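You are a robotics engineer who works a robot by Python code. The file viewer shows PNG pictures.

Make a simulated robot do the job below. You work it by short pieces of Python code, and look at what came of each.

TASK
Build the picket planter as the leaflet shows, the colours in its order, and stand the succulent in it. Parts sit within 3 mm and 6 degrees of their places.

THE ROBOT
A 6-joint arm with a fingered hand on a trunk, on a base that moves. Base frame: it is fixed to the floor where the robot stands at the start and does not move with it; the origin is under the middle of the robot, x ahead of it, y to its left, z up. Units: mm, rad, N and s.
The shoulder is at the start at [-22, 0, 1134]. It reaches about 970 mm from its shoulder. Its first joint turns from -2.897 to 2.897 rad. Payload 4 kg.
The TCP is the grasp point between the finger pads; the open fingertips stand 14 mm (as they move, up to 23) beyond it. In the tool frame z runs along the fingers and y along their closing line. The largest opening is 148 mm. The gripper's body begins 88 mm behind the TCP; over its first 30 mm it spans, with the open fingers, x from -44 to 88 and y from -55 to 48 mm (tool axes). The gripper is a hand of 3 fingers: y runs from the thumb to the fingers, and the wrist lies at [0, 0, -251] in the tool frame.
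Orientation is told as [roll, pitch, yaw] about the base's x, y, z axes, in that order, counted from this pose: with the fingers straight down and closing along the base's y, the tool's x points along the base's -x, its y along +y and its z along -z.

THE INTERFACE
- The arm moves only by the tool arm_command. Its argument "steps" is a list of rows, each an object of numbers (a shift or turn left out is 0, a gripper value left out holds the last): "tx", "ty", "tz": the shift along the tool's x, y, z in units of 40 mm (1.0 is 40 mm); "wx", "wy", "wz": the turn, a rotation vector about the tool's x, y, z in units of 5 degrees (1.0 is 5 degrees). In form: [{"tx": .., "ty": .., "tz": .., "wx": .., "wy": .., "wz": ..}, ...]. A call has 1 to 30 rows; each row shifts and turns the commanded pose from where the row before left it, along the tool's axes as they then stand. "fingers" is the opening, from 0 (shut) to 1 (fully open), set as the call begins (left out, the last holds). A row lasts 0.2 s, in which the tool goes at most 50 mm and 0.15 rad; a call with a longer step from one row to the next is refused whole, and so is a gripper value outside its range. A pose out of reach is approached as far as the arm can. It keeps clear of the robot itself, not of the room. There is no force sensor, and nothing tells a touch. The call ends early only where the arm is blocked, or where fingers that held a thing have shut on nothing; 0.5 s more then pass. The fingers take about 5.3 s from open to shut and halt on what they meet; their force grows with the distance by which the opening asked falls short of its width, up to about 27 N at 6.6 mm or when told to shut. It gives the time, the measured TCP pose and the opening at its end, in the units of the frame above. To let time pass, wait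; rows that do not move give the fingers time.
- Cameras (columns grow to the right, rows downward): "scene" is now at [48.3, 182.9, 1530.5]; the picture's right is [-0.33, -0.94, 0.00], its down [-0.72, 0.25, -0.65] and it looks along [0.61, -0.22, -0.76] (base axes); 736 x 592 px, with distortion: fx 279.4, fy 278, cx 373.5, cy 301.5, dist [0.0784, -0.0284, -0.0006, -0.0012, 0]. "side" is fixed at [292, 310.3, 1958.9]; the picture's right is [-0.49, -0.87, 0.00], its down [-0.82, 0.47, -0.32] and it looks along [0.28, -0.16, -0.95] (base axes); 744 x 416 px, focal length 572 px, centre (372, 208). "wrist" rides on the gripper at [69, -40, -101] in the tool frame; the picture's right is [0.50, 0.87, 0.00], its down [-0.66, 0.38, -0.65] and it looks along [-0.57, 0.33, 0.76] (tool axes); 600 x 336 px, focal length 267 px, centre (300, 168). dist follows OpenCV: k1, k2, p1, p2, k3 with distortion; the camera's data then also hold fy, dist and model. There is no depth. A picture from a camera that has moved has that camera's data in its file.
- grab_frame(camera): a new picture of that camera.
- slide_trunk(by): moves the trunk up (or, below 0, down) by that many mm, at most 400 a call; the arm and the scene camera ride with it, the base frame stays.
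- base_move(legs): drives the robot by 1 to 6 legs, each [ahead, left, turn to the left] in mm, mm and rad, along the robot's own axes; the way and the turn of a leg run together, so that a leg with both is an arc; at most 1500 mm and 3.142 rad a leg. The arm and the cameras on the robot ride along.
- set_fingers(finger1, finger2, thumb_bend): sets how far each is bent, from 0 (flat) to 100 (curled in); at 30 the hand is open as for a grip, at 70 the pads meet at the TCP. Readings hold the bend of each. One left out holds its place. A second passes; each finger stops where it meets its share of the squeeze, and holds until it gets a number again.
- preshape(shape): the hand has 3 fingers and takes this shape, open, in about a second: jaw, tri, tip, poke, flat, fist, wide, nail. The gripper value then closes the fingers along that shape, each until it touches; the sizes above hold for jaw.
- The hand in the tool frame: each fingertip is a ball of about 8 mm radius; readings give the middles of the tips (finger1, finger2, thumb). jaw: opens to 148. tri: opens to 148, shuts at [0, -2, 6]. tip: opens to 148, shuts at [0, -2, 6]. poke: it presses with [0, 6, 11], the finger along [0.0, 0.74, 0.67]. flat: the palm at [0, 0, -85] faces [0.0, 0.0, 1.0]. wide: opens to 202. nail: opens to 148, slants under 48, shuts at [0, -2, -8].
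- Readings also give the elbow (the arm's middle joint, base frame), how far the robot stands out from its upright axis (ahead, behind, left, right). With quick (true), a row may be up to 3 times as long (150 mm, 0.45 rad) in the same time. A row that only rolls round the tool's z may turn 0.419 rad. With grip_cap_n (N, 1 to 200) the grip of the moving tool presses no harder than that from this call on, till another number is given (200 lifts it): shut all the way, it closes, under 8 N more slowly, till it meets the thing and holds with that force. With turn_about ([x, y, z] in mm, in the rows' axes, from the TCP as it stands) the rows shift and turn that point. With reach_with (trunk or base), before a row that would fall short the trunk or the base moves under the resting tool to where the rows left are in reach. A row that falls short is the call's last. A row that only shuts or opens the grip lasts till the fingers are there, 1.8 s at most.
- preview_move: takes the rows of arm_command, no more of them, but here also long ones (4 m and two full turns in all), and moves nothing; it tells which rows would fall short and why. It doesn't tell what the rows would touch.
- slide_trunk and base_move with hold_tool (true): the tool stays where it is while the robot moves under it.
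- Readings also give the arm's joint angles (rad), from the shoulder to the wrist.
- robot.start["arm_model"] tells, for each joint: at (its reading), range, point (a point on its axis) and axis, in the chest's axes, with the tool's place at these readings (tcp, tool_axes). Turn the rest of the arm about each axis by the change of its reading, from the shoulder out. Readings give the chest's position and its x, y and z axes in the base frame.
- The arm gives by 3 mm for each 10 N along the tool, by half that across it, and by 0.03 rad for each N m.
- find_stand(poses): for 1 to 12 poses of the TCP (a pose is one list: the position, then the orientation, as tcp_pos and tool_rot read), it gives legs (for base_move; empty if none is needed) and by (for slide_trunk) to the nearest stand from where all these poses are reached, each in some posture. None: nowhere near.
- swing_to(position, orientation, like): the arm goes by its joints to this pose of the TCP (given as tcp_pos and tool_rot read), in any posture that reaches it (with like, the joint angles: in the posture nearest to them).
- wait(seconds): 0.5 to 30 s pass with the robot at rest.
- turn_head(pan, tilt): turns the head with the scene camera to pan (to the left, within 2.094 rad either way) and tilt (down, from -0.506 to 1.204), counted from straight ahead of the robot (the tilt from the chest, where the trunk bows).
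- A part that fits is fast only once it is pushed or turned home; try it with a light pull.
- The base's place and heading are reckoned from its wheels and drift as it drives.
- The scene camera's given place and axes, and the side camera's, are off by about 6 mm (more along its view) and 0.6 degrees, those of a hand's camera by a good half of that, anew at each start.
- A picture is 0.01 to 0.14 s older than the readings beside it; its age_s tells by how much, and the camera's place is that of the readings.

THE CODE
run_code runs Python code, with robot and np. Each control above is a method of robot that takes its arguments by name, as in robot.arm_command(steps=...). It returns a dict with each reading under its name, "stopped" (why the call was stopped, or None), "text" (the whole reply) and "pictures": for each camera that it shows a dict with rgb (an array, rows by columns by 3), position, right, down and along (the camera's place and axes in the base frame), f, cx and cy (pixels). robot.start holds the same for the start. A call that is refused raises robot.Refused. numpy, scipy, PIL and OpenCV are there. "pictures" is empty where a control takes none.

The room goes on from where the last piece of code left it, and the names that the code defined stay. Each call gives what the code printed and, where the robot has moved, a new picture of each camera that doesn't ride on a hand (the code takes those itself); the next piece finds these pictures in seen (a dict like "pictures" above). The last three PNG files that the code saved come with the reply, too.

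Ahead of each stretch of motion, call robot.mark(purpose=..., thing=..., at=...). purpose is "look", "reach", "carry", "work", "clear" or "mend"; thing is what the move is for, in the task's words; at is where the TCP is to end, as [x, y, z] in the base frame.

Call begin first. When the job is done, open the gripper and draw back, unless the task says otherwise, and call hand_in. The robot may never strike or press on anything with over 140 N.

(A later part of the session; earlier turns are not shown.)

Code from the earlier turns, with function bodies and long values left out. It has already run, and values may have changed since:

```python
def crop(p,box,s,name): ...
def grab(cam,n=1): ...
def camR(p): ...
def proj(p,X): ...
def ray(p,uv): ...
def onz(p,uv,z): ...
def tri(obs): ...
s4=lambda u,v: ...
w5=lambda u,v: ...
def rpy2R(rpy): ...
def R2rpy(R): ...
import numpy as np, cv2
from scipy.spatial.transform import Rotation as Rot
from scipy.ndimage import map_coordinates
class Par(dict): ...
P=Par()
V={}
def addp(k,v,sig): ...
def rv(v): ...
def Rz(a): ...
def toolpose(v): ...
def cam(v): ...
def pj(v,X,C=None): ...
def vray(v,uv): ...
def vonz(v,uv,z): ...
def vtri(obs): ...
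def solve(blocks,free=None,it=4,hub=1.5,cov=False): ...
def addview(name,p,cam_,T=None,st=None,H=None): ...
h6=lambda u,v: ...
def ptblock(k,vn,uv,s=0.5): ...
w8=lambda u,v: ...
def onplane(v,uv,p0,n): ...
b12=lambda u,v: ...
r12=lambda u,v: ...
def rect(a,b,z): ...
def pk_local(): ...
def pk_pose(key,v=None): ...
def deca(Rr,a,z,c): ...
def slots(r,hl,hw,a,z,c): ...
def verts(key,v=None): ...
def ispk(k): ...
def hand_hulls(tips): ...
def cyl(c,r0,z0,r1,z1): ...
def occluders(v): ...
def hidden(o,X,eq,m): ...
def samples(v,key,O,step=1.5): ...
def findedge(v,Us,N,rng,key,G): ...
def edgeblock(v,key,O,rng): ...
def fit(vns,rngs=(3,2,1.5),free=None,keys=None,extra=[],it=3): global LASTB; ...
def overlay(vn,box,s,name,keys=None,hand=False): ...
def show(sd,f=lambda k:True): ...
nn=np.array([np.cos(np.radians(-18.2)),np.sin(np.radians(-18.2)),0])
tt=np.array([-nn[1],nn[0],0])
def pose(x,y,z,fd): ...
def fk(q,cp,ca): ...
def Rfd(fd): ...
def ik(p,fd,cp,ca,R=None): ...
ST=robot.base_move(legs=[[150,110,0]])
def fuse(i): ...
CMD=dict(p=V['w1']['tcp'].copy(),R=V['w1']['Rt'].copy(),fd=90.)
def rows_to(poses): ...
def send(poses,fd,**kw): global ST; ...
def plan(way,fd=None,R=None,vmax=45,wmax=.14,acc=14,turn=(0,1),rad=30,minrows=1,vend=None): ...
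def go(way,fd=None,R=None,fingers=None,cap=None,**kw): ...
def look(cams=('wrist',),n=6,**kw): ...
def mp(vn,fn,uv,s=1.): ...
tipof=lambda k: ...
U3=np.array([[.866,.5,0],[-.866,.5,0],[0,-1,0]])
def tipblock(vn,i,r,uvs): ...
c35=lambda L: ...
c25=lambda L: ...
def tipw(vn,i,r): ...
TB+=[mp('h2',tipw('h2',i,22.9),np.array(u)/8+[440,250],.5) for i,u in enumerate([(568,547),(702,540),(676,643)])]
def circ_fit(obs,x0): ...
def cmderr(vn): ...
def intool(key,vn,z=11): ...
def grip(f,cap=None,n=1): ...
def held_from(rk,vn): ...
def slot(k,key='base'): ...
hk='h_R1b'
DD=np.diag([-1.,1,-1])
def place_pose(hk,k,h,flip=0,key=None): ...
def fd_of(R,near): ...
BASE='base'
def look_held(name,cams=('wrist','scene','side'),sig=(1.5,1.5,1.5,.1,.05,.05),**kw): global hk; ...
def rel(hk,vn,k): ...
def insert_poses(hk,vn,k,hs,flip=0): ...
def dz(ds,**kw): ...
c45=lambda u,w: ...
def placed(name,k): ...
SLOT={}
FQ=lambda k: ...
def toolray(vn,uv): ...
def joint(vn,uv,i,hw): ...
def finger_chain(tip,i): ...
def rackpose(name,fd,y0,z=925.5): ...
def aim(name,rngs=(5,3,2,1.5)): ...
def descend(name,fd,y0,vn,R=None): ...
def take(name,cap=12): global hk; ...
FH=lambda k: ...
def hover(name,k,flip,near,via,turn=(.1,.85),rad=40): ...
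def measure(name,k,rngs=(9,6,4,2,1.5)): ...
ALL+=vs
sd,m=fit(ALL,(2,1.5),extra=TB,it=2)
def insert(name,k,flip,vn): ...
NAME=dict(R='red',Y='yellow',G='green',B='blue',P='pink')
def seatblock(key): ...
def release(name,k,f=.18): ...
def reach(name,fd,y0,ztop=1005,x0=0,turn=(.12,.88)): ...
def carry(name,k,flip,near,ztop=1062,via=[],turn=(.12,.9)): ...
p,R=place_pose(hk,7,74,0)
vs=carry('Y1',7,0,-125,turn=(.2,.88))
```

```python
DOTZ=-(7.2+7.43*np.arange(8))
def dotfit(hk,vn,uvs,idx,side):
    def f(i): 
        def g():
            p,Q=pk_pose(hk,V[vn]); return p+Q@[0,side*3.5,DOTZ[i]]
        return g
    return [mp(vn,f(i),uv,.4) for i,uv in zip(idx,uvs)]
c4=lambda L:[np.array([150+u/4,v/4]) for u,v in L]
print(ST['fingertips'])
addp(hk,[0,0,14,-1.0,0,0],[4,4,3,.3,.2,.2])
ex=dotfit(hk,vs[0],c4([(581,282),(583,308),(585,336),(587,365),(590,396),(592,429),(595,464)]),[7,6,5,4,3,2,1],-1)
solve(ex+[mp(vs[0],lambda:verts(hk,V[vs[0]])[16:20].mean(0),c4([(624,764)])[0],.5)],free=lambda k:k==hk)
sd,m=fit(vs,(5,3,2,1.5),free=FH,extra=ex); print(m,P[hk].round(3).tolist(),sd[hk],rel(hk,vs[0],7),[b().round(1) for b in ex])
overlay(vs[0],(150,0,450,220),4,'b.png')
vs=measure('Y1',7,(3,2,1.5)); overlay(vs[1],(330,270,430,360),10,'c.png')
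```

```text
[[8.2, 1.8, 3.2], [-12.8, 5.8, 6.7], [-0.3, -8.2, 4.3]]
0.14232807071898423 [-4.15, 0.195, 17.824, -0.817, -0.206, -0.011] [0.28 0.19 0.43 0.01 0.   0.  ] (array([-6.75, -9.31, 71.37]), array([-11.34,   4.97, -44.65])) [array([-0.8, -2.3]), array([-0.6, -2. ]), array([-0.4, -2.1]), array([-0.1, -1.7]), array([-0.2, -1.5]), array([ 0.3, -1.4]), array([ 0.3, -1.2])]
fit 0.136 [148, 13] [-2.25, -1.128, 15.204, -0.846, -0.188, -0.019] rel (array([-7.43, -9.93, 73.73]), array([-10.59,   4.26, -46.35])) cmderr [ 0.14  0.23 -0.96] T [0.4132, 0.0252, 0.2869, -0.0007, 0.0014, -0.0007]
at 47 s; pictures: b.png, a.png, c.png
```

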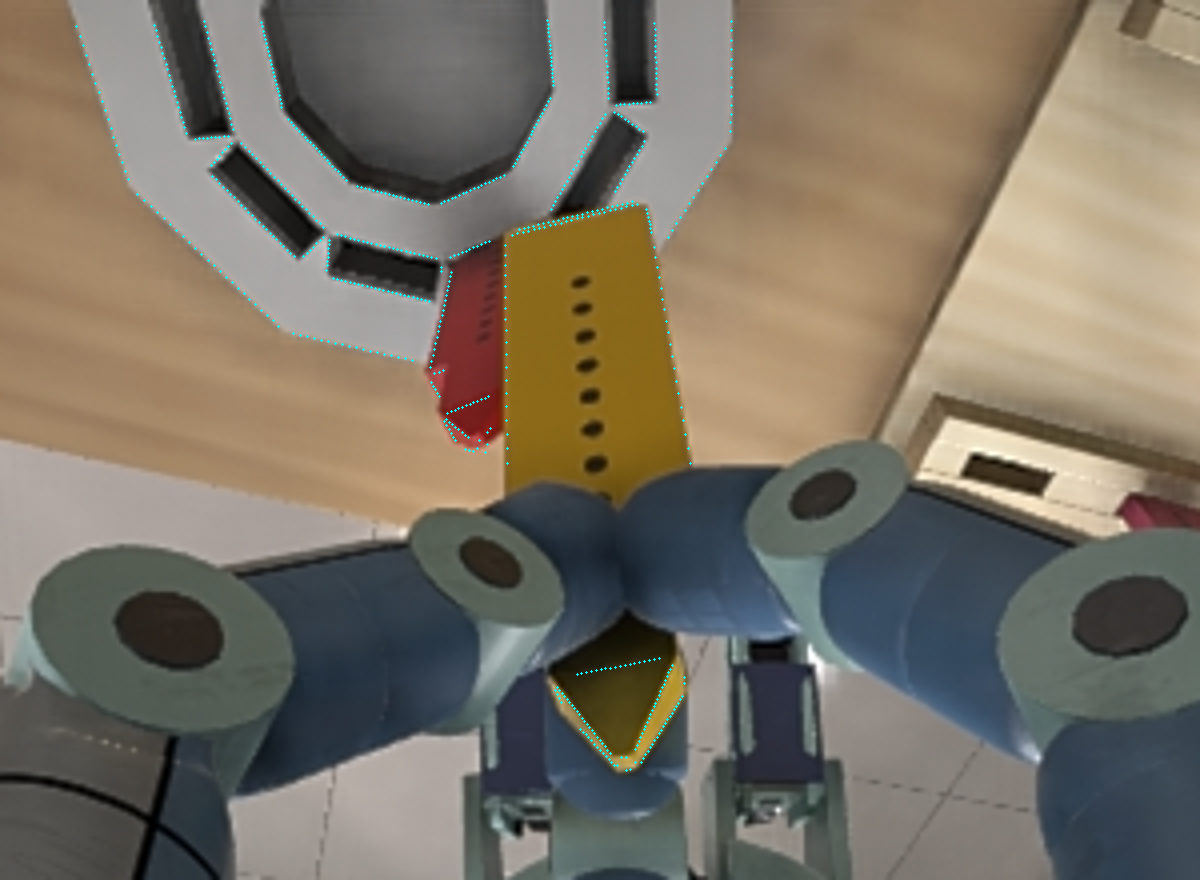

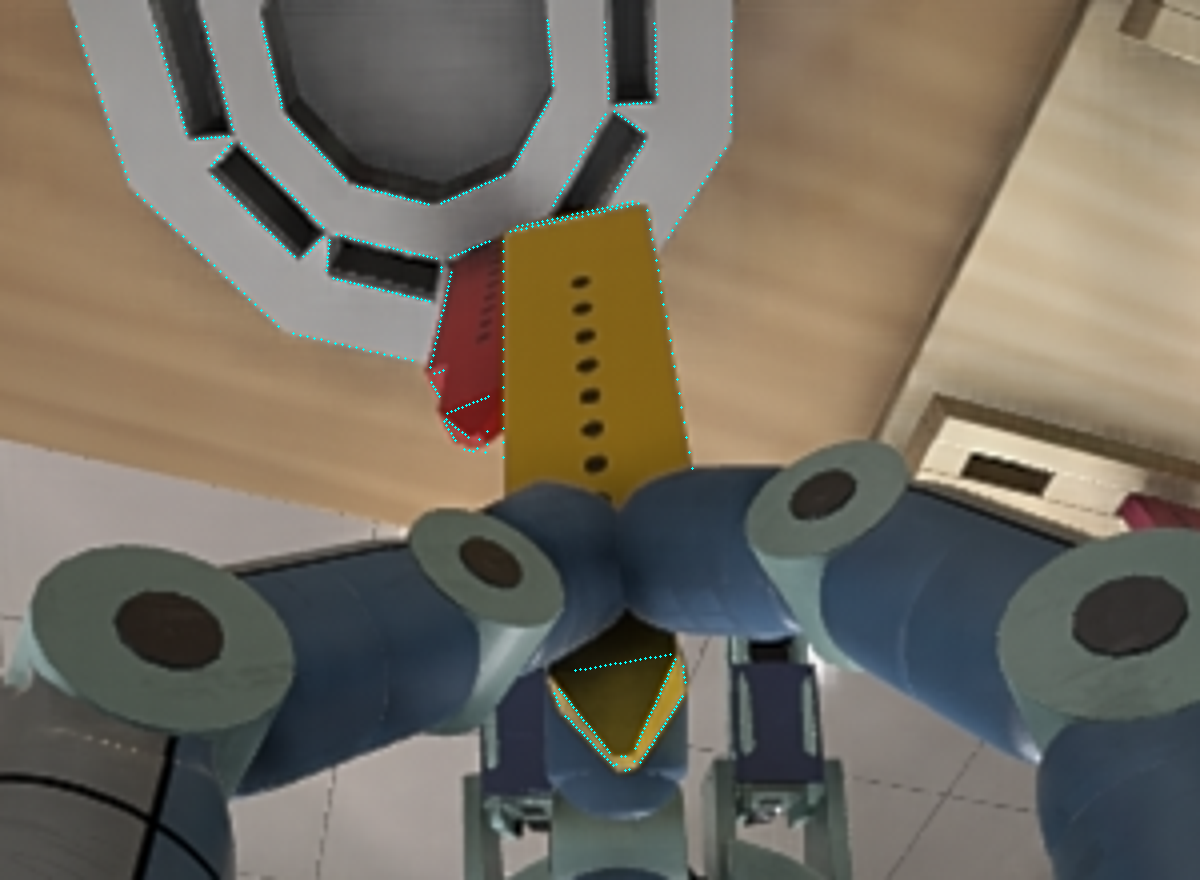

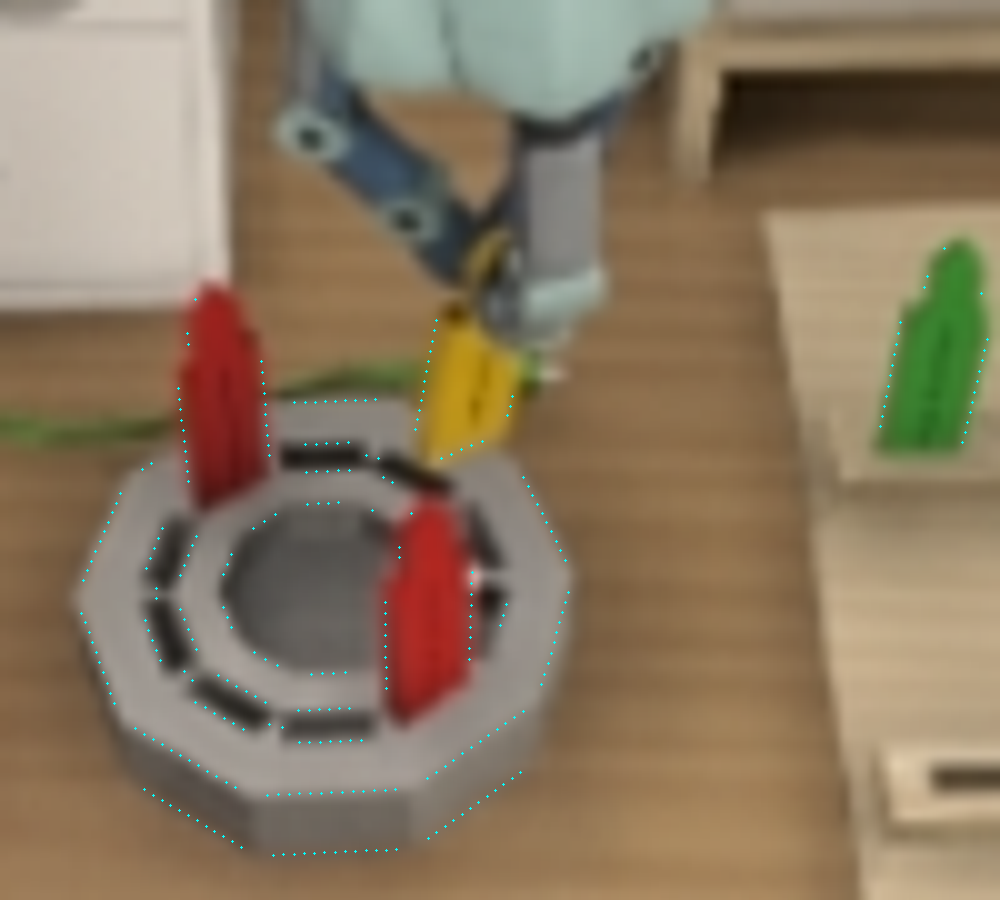

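```python
addp('Dd',[7.2,7.43],[2,.3]); addp('Df',[77.5,.2,.01,.01],[4,1e-8,1e-8,1e-8])
def dotblock(v,key,O,rng):
    if v['cam']!='wrist' or not ispk(key) or rng>4.5: return None
    p,Q=pk_pose(key,v); C=cam(v); o=C[0]; side=np.sign((o-p)@Q[:,1])
    if abs((o-p)@Q[:,1])<18 or (p-o)@C[1][2]<40: return None
    zs=-(P['Dd'][0]+P['Dd'][1]*np.arange(8)); X=p+np.c_[np.zeros(8),np.full(8,side*3.55),zs]@Q.T; U=pj(v,X,C)
    if np.linalg.norm(U[-1]-U[-2])<3.3: return None
    ok=(U[:,0]>8)&(U[:,0]<592)&(U[:,1]>8)&(U[:,1]<328)
    for k,eq in O:
        if k!=key: ok&=~hidden(o,X,eq,1.5)
    g=np.linspace(-3.3,3.3,15); gx,gz=[a.ravel() for a in np.meshgrid(g,g)]; im=v['rgb'].astype(np.float32).max(2); I=[];T=[]
    for i in np.nonzero(ok)[0]:
        c=X[i].copy()
        for _ in range(3):
            u=pj(v,c+np.outer(gx,Q[:,0])+np.outer(gz,Q[:,2]),C)-.5; a=map_coordinates(im,[u[:,1],u[:,0]],order=1,mode='nearest'); bg=np.percentile(a,70); con=bg-a.min()
            w=np.clip(bg-a-.35*con,0,None)+1e-9; c=c+Q[:,0]*(w@gx)/w.sum()+Q[:,2]*(w@gz)/w.sum()
        if con>18 and np.linalg.norm(c-X[i])<3.5: I.append(i); T.append(pj(v,c,C)[0])
    if len(I)<3: return None
    I=np.array(I);T=np.array(T)
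    def b():
        p,Q=pk_pose(key,v); d=P['Dd']; return (pj(v,p+np.c_[0*I,0*I+side*3.55,-(d[0]+d[1]*I)]@Q.T)-T).ravel()/.25
    b.w=.8;b.tg=T;b.key=key;b.v=v['name']; return b
def fit(vns,rngs=(3,2,1.5),free=None,keys=None,extra=[],it=3):
    global LASTB
    for rng in rngs:
        B=[]
        for n in vns:
            v=V[n]; O=occluders(v)
            for k in v['objs']:
                if keys is None or keys(k):
                    B+=[b for b in (edgeblock(v,k,O,rng if v['cam']=='wrist' else min(rng,2)),dotblock(v,k,O,rng)) if b]
        sd,m=solve(B+extra,free,it=it,hub=max(1.5,rng*1.5-1))
    LASTB=B
    return sd,m*.25
ALL+=vs+['w11','w17']; ALL=list(dict.fromkeys(ALL))
sd,m=fit(ALL,(3,2,1.5),extra=TB+[seatblock(k) for k in SLOT],it=3); print(m); show(sd,lambda k:k in('c_wrist','zb','zs_rack','base','Df','Dd','Dp','Rs') or k[0] in 'hp'); print(rel(hk,vs[0],7))
overlay(vs[0],(150,0,450,220),4,'a.png')
```

```text
0.09498841496626548
Dd [5.949, 7.406] +- [0.069, 0.016]
Df [78.002, 0.2, 0.01, 0.01] +- [0.253, 0.0, 0.0, 0.0]
Dp [12.43, 3.477, 7.419, 20.909, 31.9, 1.016, 1.325] +- [0.021, 0.009, 0.016, 0.053, 0.072, 0.029, 0.019]
Rs [48.012] +- [0.041]
base [650.665, 171.029, -0.29] +- [0.221, 0.208, 0.001]
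c_wrist [-6.216, -0.448, 4.188, -0.005, -0.004, -0.0, -0.0] +- [0.17, 0.158, 0.36, 0.001, 0.001, 0.001, 0.001]
h_R1_6 [-1.113, -4.191, 14.634, -0.118, 0.056, 0.034] +- [0.27, 0.187, 0.501, 0.004, 0.001, 0.002]
h_R1_8 [-1.149, -4.201, 14.843, -0.12, 0.048, 0.035] +- [0.286, 0.194, 0.526, 0.005, 0.002, 0.003]
h_R1a [-1.014, -3.43, 14.806, -0.059, 0.004, 0.008] +- [0.295, 0.203, 0.55, 0.005, 0.002, 0.003]
h_R1b [-1.062, -3.653, 14.694, -0.092, 0.044, 0.011] +- [0.279, 0.194, 0.523, 0.004, 0.001, 0.002]
h_R2_14 [0.087, 3.599, 14.35, -1.546, 0.008, -0.038] +- [0.335, 0.252, 0.577, 0.005, 0.003, 0.002]
h_R2_15 [0.356, 3.86, 13.893, -1.528, 0.011, -0.043] +- [0.288, 0.225, 0.516, 0.006, 0.002, 0.002]
h_Y1_21 [-2.783, -0.827, 15.945, -0.859, -0.192, -0.021] +- [0.268, 0.195, 0.476, 0.007, 0.003, 0.002]
p_R1 [696.206, 186.677, -0.67, -1.239, -0.0, 0.001] +- [0.24, 0.229, 0.379, 0.003, 0.001, 0.001]
p_R2 [605.541, 154.863, -0.721, 1.909, 0.0, -0.003] +- [0.208, 0.207, 0.404, 0.006, 0.002, 0.001]
zb [854.438] +- [0.389]
zs_rack [908.257] +- [0.386]
(array([-6.8 , -9.43, 75.22]), array([-10.84,   4.38, -47.  ]))
at 47 s; pictures: a.png
```

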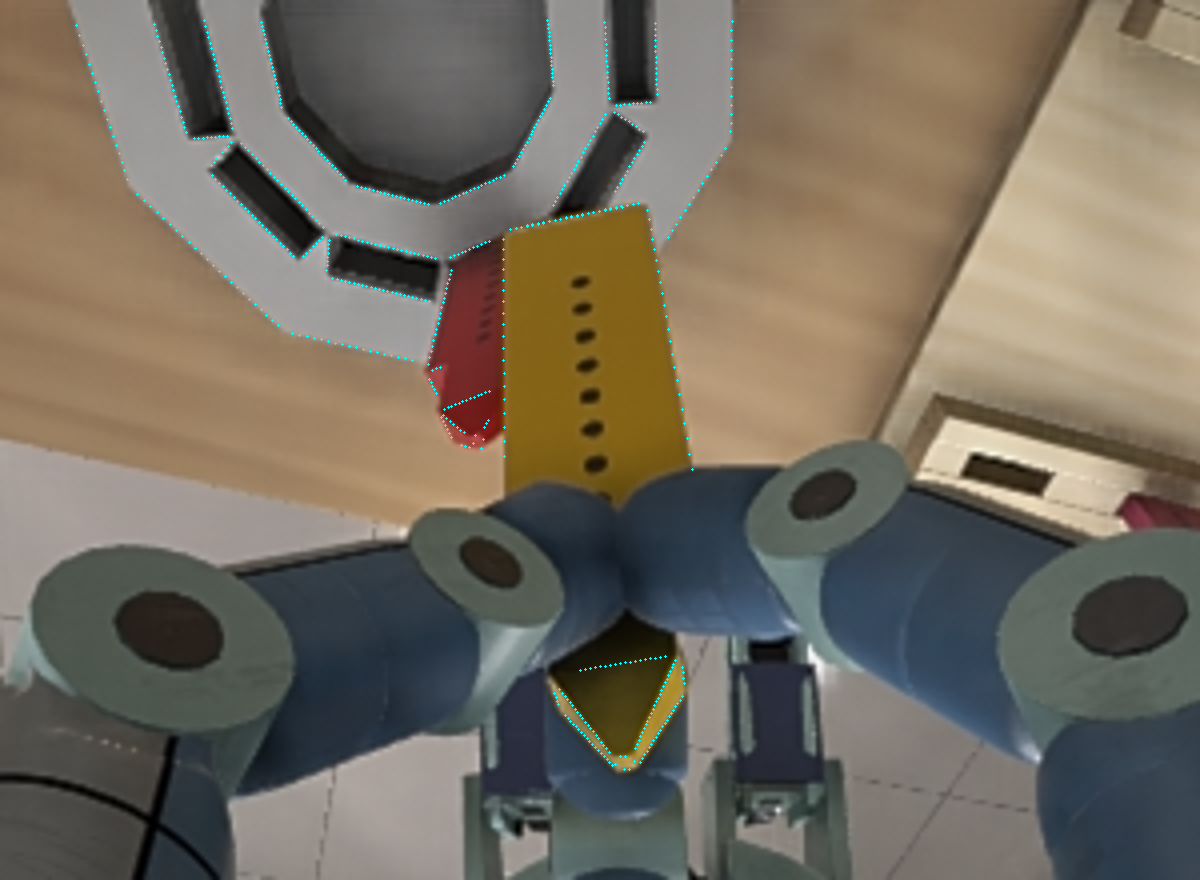

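```python
addp('zs_base',[916.3],1e-8)
for k in SLOT: P[k][2]+=.7
def pkpts(p,Q):
    L=pk_local(); out=[]
    for a,b in ((20,4),(8,12),(12,16)):
        for s in np.linspace(0,1,14 if a>12 else 8):
            r=L[a:a+4]*(1-s)+L[b:b+4]*s
            for i in range(4): out+=[r[i]*(1-u)+r[(i+1)%4]*u for u in np.linspace(0,1,6)[:-1]]
    return np.array(out)@Q.T+p
def clearance(p,R,tips,keys):
    out=[]
    for i in range(3):
        u,ch=finger_chain(np.array(tips[i]),i); A=np.vstack([np.linspace(a,b,14) for a,b in zip(ch,ch[1:])])@R.T+p
        out.append(min(np.linalg.norm(A[:,None]-pkpts(*pk_pose(k))[None],axis=2).min() for k in keys)-8.3)
    return np.array(out)
tips_r=lambda r:U3*r+[0,0,5.5]
p,R=place_pose(hk,7,-16,0); print(p,fd_of(R,-80),R2rpy(R),clearance(p,R,ST['fingertips'],['p_R2']),clearance(p,R,tips_r(17),['p_R2']),clearance(p,R,tips_r(21),['p_R2']))
def about_foot(hk,p1,R1,n):
    q=P[hk]; f=q[:3]+DD@Rz(q[3])@rv([q[4],q[5],0])@[0,0,-P['Df'][0]]; a=CMD['p']+CMD['R']@f; b=p1+R1@f; w=Rot.from_matrix(CMD['R'].T@R1).as_rotvec(); out=[]
    for s in np.linspace(0,1,n+1)[1:]:
        s=.5*s+.5*(3*s*s-2*s**3); Rs=CMD['R']@rv(w*s); out.append((a+(b-a)*s-Rs@f,Rs))
    return out
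```

```text
[627.75 134.08 931.84] -74.82663603430807 [ 0.14 -0.13 -2.9 ] [20.1  15.87  4.68] [27.43 17.68  3.25] [31.18 19.55  3.1 ]
at 47 s; pictures: none, as the robot has not moved
```

```python
e,_=cmderr(vs[0]); p,R=place_pose(hk,7,66,0)
send(about_foot(hk,p-e*.8,R,9),fd_of(R,-80))
vs=measure('Y1',7,(8,5,3,2,1.5))
```

```text
t 49.0 rows 9 cmd [ 627.88  133.85 1014.71] err [-0.18  0.05 -1.01] [-2.   3.5 -1.4] gap 8.5 stop None
fit 0.114 [138, 7, 19] [-2.114, -0.105, 15.26, -0.833, -0.18, -0.019] rel (array([-0.5 ,  0.67, 66.85]), array([ 0.83, -0.38,  1.3 ])) cmderr [ 0.14  0.43 -0.73] T [0.9101, 0.7766, 0.3026, 0.0009, 0.0007, 0.0001]
at 49 s; pictures: scene, side, a.png
```

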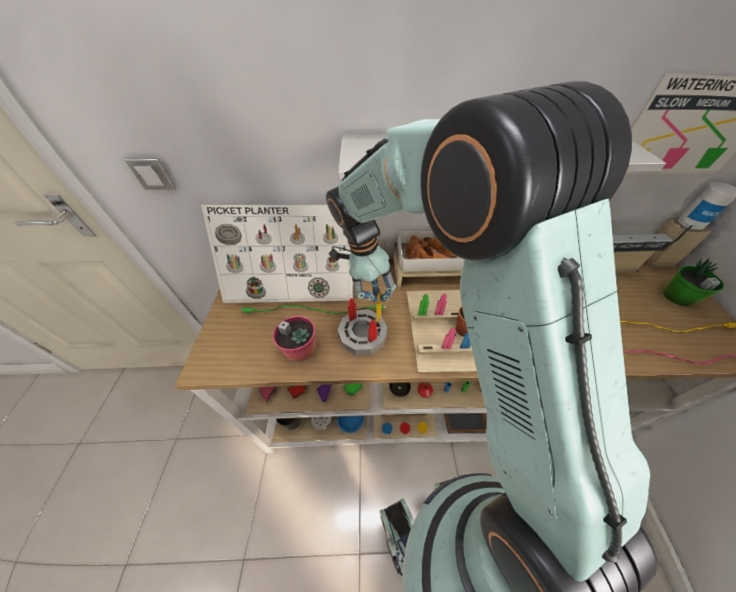

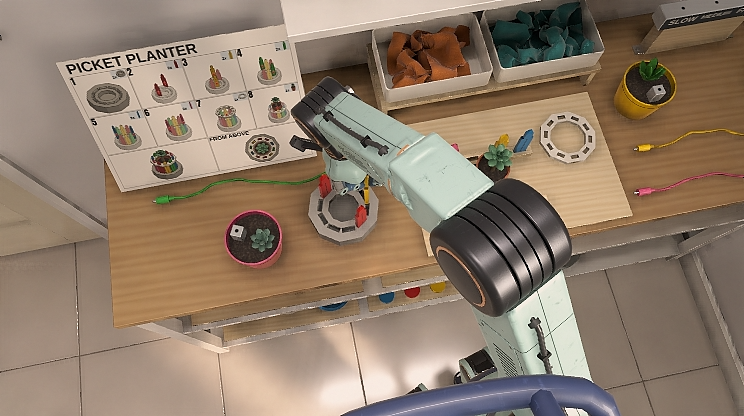

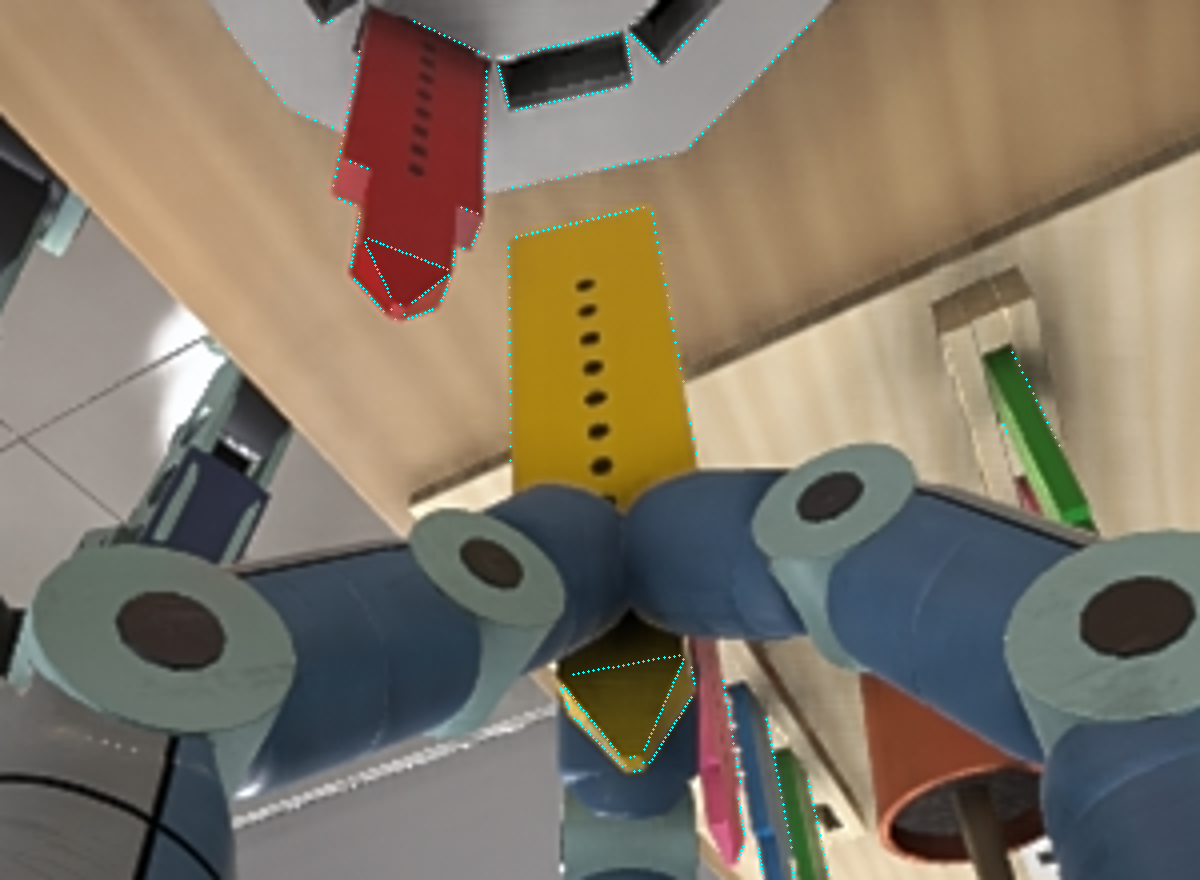

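```python
def lower(name,k,flip,vn,hs=(60,48,32,18,10,7)):
    ps,fd=insert_poses(hk,vn,k,hs,flip); send(ps,fd); return measure(name,k,(6,4,2,1.5))
def insert(name,k,flip,vn):
    ps,fd=insert_poses(hk,vn,k,[4,2,0,-2.5,-7,-12,-16,-17.5],flip)
    robot.mark(purpose='work',thing=NAME[name[0]]+' picket',at=list(ps[-1][0])); send(ps,fd)
    return measure(name,k,(5,3,2,1.5))
vs=lower('Y1',7,0,vs[0]); overlay(vs[0],(150,0,450,220),3,'b.png')
f,a=rel(hk,vs[0],7); assert np.abs(f[:2]).max()<2 and np.abs(a).max()<3
vs=insert('Y1',7,0,vs[0])
```

```text
t 50.5 rows 6 cmd [626.67 133.93 954.8 ] err [ 0.73  0.57 -0.8 ] [-4.4  3.5  0.5] gap 7.2 stop None
fit 0.118 [139, 7, 8] [-2.717, 1.008, 16.67, -0.794, -0.157, -0.001] rel (array([-1.81,  3.76,  5.9 ]), array([1.5 , 0.75, 2.47])) cmderr [ 0.18 -0.02 -0.56] T [0.4981, 0.7783, -0.0761, 0.0015, -0.0011, 0.0002]
Traceback (most recent call last):
  File "code40", line 9, in <module>
    f,a=rel(hk,vs[0],7); assert np.abs(f[:2]).max()<2 and np.abs(a).max()<3
                                ^^^^^^^^^^^^^^^^^^^^^^^^^^^^^^^^^^^^^^^^^^^
AssertionError
at 51 s; pictures: scene, side, a.png, b.png
```

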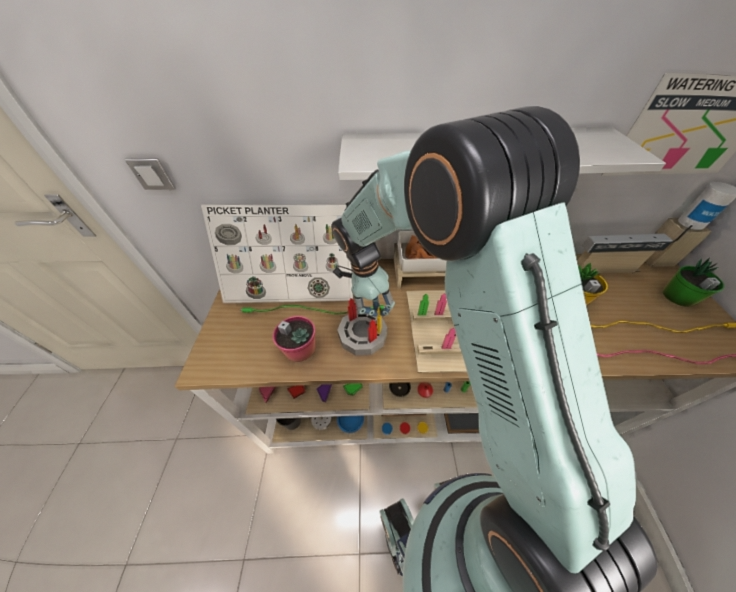

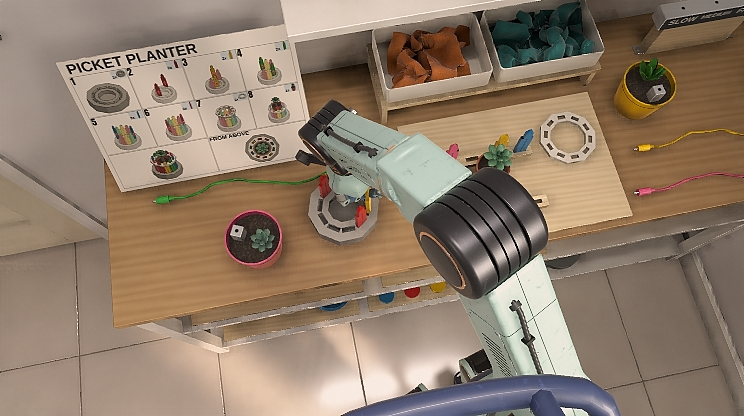

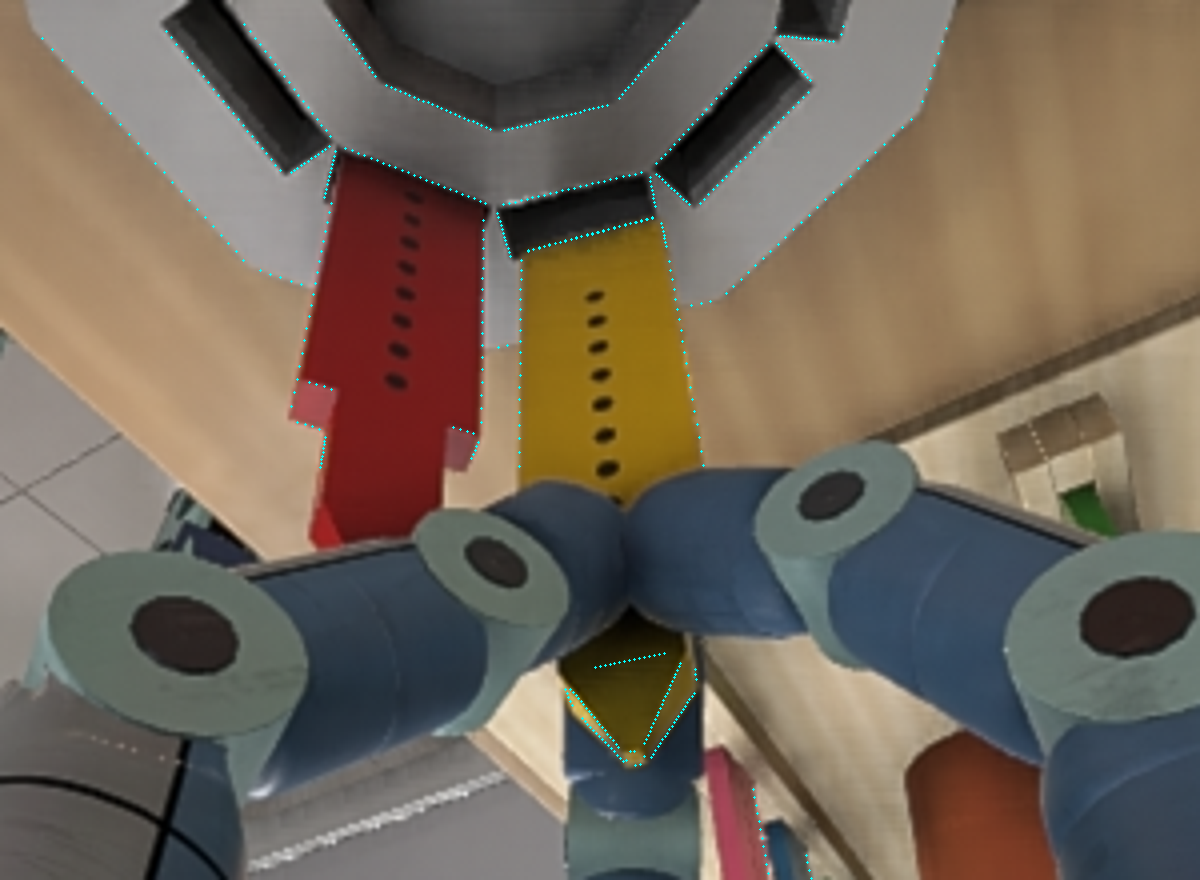

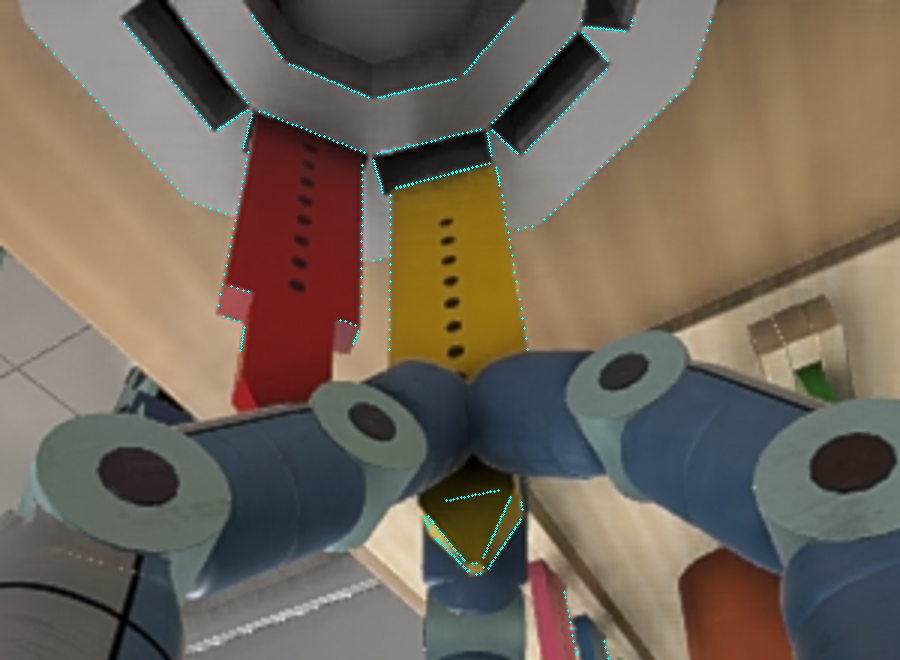

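```python
vs=measure('Y1',7,(6,4,2,1.5))
ps,fd=insert_poses(hk,vs[0],7,[4.5,3],0); send(ps,fd); vs=measure('Y1',7,(6,4,2,1.5)); overlay(vs[0],(150,0,450,220),3,'b.png')
f,a=rel(hk,vs[0],7); assert np.abs(f[:2]).max()<2 and np.abs(a).max()<3
ps,fd=insert_poses(hk,vs[0],7,[1.5,-1,-5,-10,-15,-17.5],0); robot.mark(purpose='work',thing='yellow picket',at=list(ps[-1][0])); send(ps,fd); vs=measure('Y1',7,(6,4,2,1.5))
```

```text
fit 0.126 [137, 7, 8] [-2.79, 1.056, 16.776, -0.795, -0.157, -0.001] rel (array([-1.81,  3.83,  5.81]), array([1.47, 0.75, 2.45])) cmderr [ 0.18 -0.02 -0.57] T [0.4982, 0.7766, -0.0768, 0.0015, -0.0011, 0.0002]
t 51.2 rows 2 cmd [627.26 135.24 952.04] err [ 0.24  1.56 -0.84] [-5.3 -2.6 -0.6] gap 7.2 stop None
fit 0.103 [140, 7] [-2.593, 0.888, 16.347, -0.809, -0.152, -0.003] rel (array([-0.2 ,  0.34,  3.58]), array([ 0.38,  0.34, -0.92])) cmderr [-0.22  0.09 -0.26] T [0.0463, -0.6511, 0.8801, -0.0011, 0.0002, 0.0002]
t 52.9 rows 6 cmd [627.29 134.88 930.93] err [-0.69 -0.28 -0.03] [-0.9  2.6  2.3] gap 7.1 stop None
fit 0.11 [87, 7] [-2.536, 1.032, 15.693, -0.814, -0.15, -0.003] rel (array([  0.67,  -0.09, -15.87]), array([ 0.1 , -0.14, -0.13])) cmderr [-0.54  0.55  0.76] T [0.8733, 1.3493, 0.5891, -0.0001, -0.0014, -0.0003]
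at 53 s; pictures: scene, side, b.png, a.png
```

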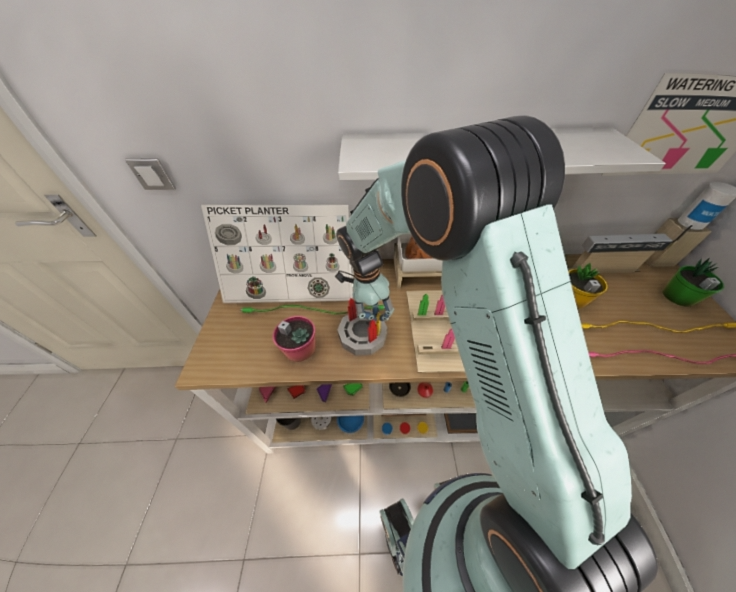

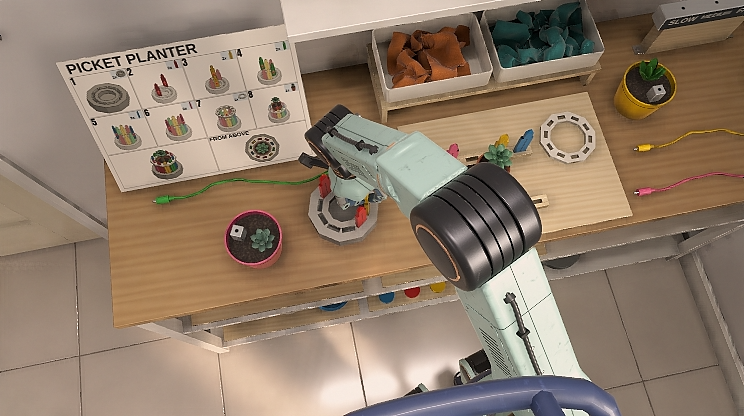

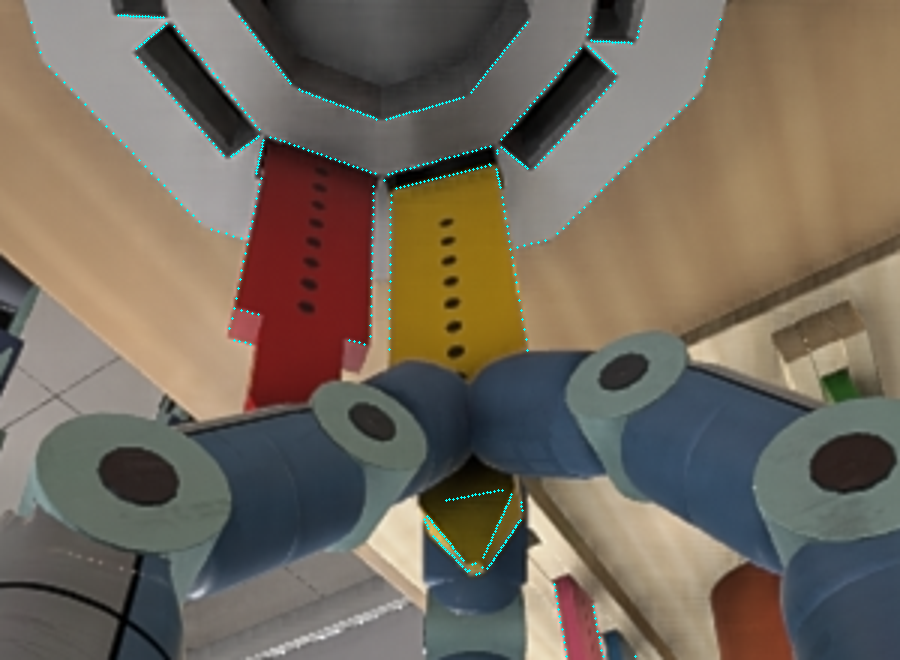

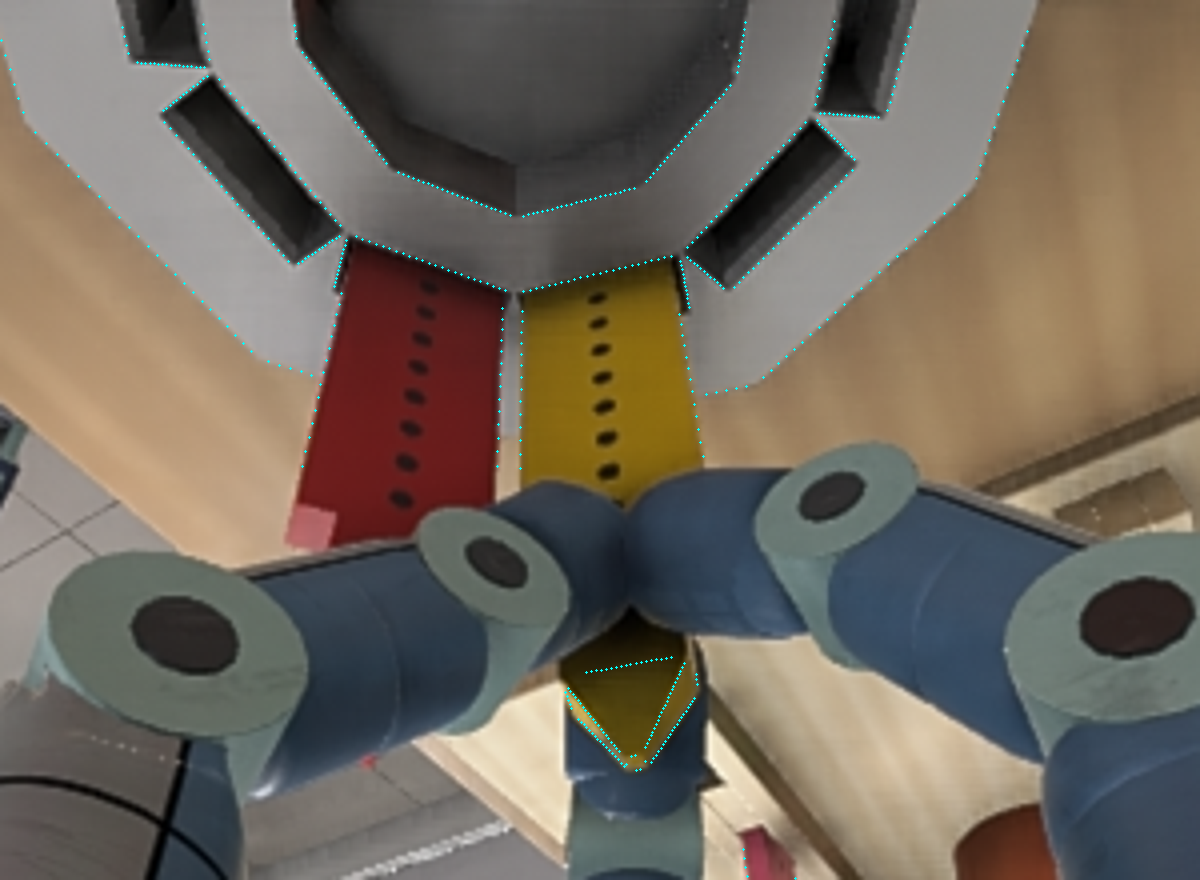

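```python
X,e=vtri([(V['h0'],np.array([278.5,151.])),(V['s0'],np.array([287.5,36.5])),(V['h1'],np.array([339,173.]))]); print('shelf',X,e,X@nn,X@tt)
release('Y1',7)
vs=reach('Y2',-108.2,2.5)
```

```text
shelf [ 797.88  163.73 1247.22] [array([-0.1, -0. ]), array([ 0.5, -0.2]), array([-0.3,  0.1])] 706.8275077287317 404.7461445257516
t 54.0 rows 1 cmd [627.29 134.88 930.93] err [ 0.01  1.12 -0.63] [-0.9  2.6  2.3] gap 27.2 stop None
[63.0, 63.0, 62.0] [[18.2, 9.7, 6.1], [-17.4, 10.9, 6.2], [0.2, -21.1, 6.6]]
seated 0.11 (array([  0.53,  -0.22, -16.11]), array([ 0.04,  0.01, -0.79])) T [-0.0998, 0.3589, -0.149, 0.0007, 0.0001, -0.0005]
t 56.7 rows 12 cmd [ 599.36 -168.45  966.  ] err [-1.46 -0.55 -1.4 ] [ 3.8 -1.2  1.1] gap 26.7 stop None
fit 0.109 [598.558, -170.531, 0.026, -1.884, 0.004, 0.003] [-1.13  0.07  1.34] in tool [ 0.85  2.12 48.05]
at 57 s; pictures: scene, side, c.png, a.png
```

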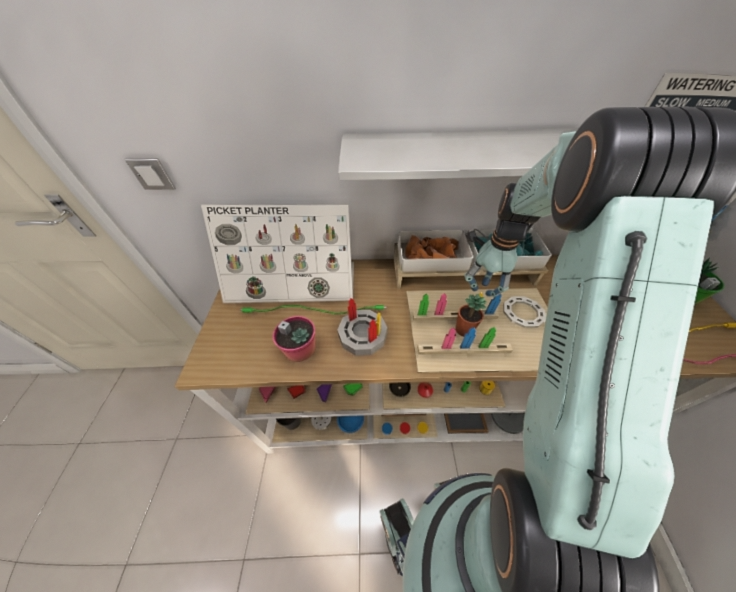

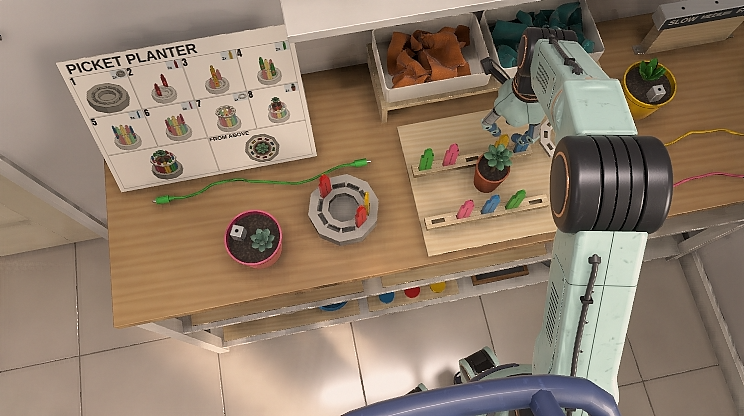

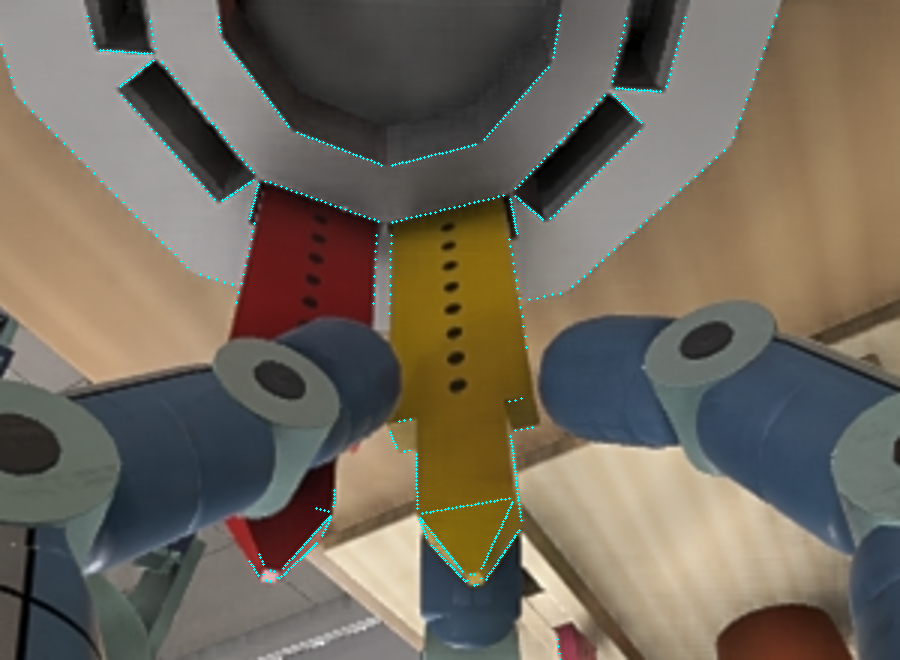

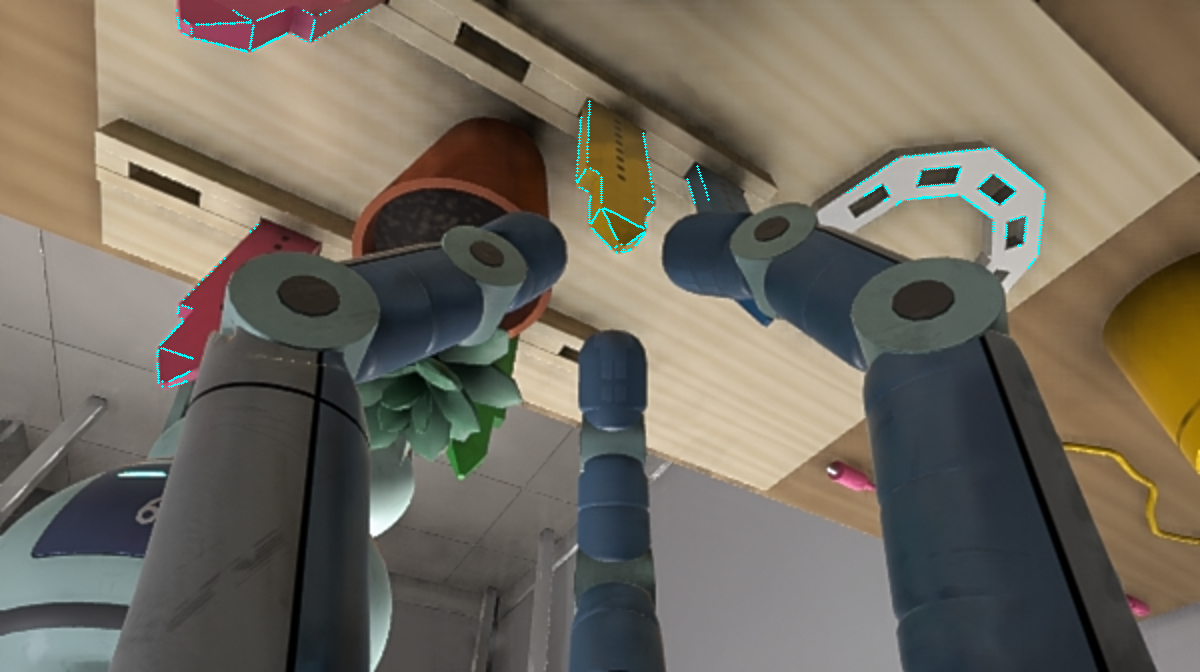

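```python
ALL+=[vs[0],'w26','w18']
def gfit(rngs=(2,1.5)):
    sd,m=fit(ALL,rngs,extra=TB+[seatblock(k) for k in SLOT],it=2); print(round(m,3)); show(sd,lambda k:k in('c_wrist','zb','zs_rack','base','Ring')); return sd
gfit(); print(cmderr(vs[0]),intool('r_Y2',vs[0]))
descend('Y2',-108.2,2.5,vs[0]); vs=take('Y2'); overlay(vs[0],(150,0,450,220),3,'b.png')
assert 5<ST['finger_gap']<13
p,R=place_pose(hk,2,-16,0); print(fd_of(R,-35),clearance(p,R,ST['fingertips'],list(SLOT)),clearance(p,R,tips_r(21),list(SLOT))); assert abs(fd_of(R,-35)+35)<20
vs=carry('Y2',2,0,-35,ztop=1058,turn=(.3,.88))
```

```text
0.095
Ring [558.32, -333.337, 837.367, -0.318, 0.0, 0.0] +- [0.291, 0.307, 0.426, 0.001, 0.0, 0.0]
base [650.499, 170.807, -0.29] +- [0.192, 0.186, 0.001]
c_wrist [-6.12, -0.644, 4.044, -0.005, -0.004, -0.001, 0.0] +- [0.149, 0.14, 0.345, 0.001, 0.001, 0.001, 0.001]
zb [854.432] +- [0.362]
zs_rack [908.275] +- [0.359]
(array([-1.25, -0.41,  1.36]), array([ 0., -0.,  0.])) [ 0.93  1.95 48.01]
t 58.0 rows 5 cmd [ 600.23 -168.12  924.82] err [-1.63 -0.08 -0.32] [ 1.9 -0.6  1.1] gap 26.7 stop None
t 59.4 rows 1 cmd [ 600.23 -168.12  924.82] err [-1.63  0.02 -0.12] [ 1.3 -2.5  1.1] gap 6.6 stop None
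[70.0, 69.0, 68.0] [[9.4, 4.4, 6.7], [-8.8, 4.5, 5.5], [-1.0, -9.1, 4.9]]
exp [0.071, 2.342, 16.59, 1.572, -0.002, -0.001]
0.105 [1.616, 1.912, 10.56, 1.561, -0.055, -0.017]
-33.99781263344859 [ 9.97  6.93 19.9 ] [12.27  8.7  31.52]
to [ 675.09  209.48 1016.99] -34.0
t 63.7 rows 19 cmd [ 675.09  209.48 1016.99] err [-0.49 -0.08 -0.79] [ 1.3 -0.2 -4.9] gap 5.3 stop None
fit 0.129 [179, 6, 18] [0.672, 3.247, 13.1, 1.564, -0.016, 0.048] rel (array([-3.88,  1.93, 70.52]), array([2.31, 3.77, 0.07])) cmderr [-0.29 -0.33 -1.11] T [0.2675, 0.5653, 0.013, 0.0002, -0.0008, 0.001]
at 64 s; pictures: scene, side, b.png, a.png
```

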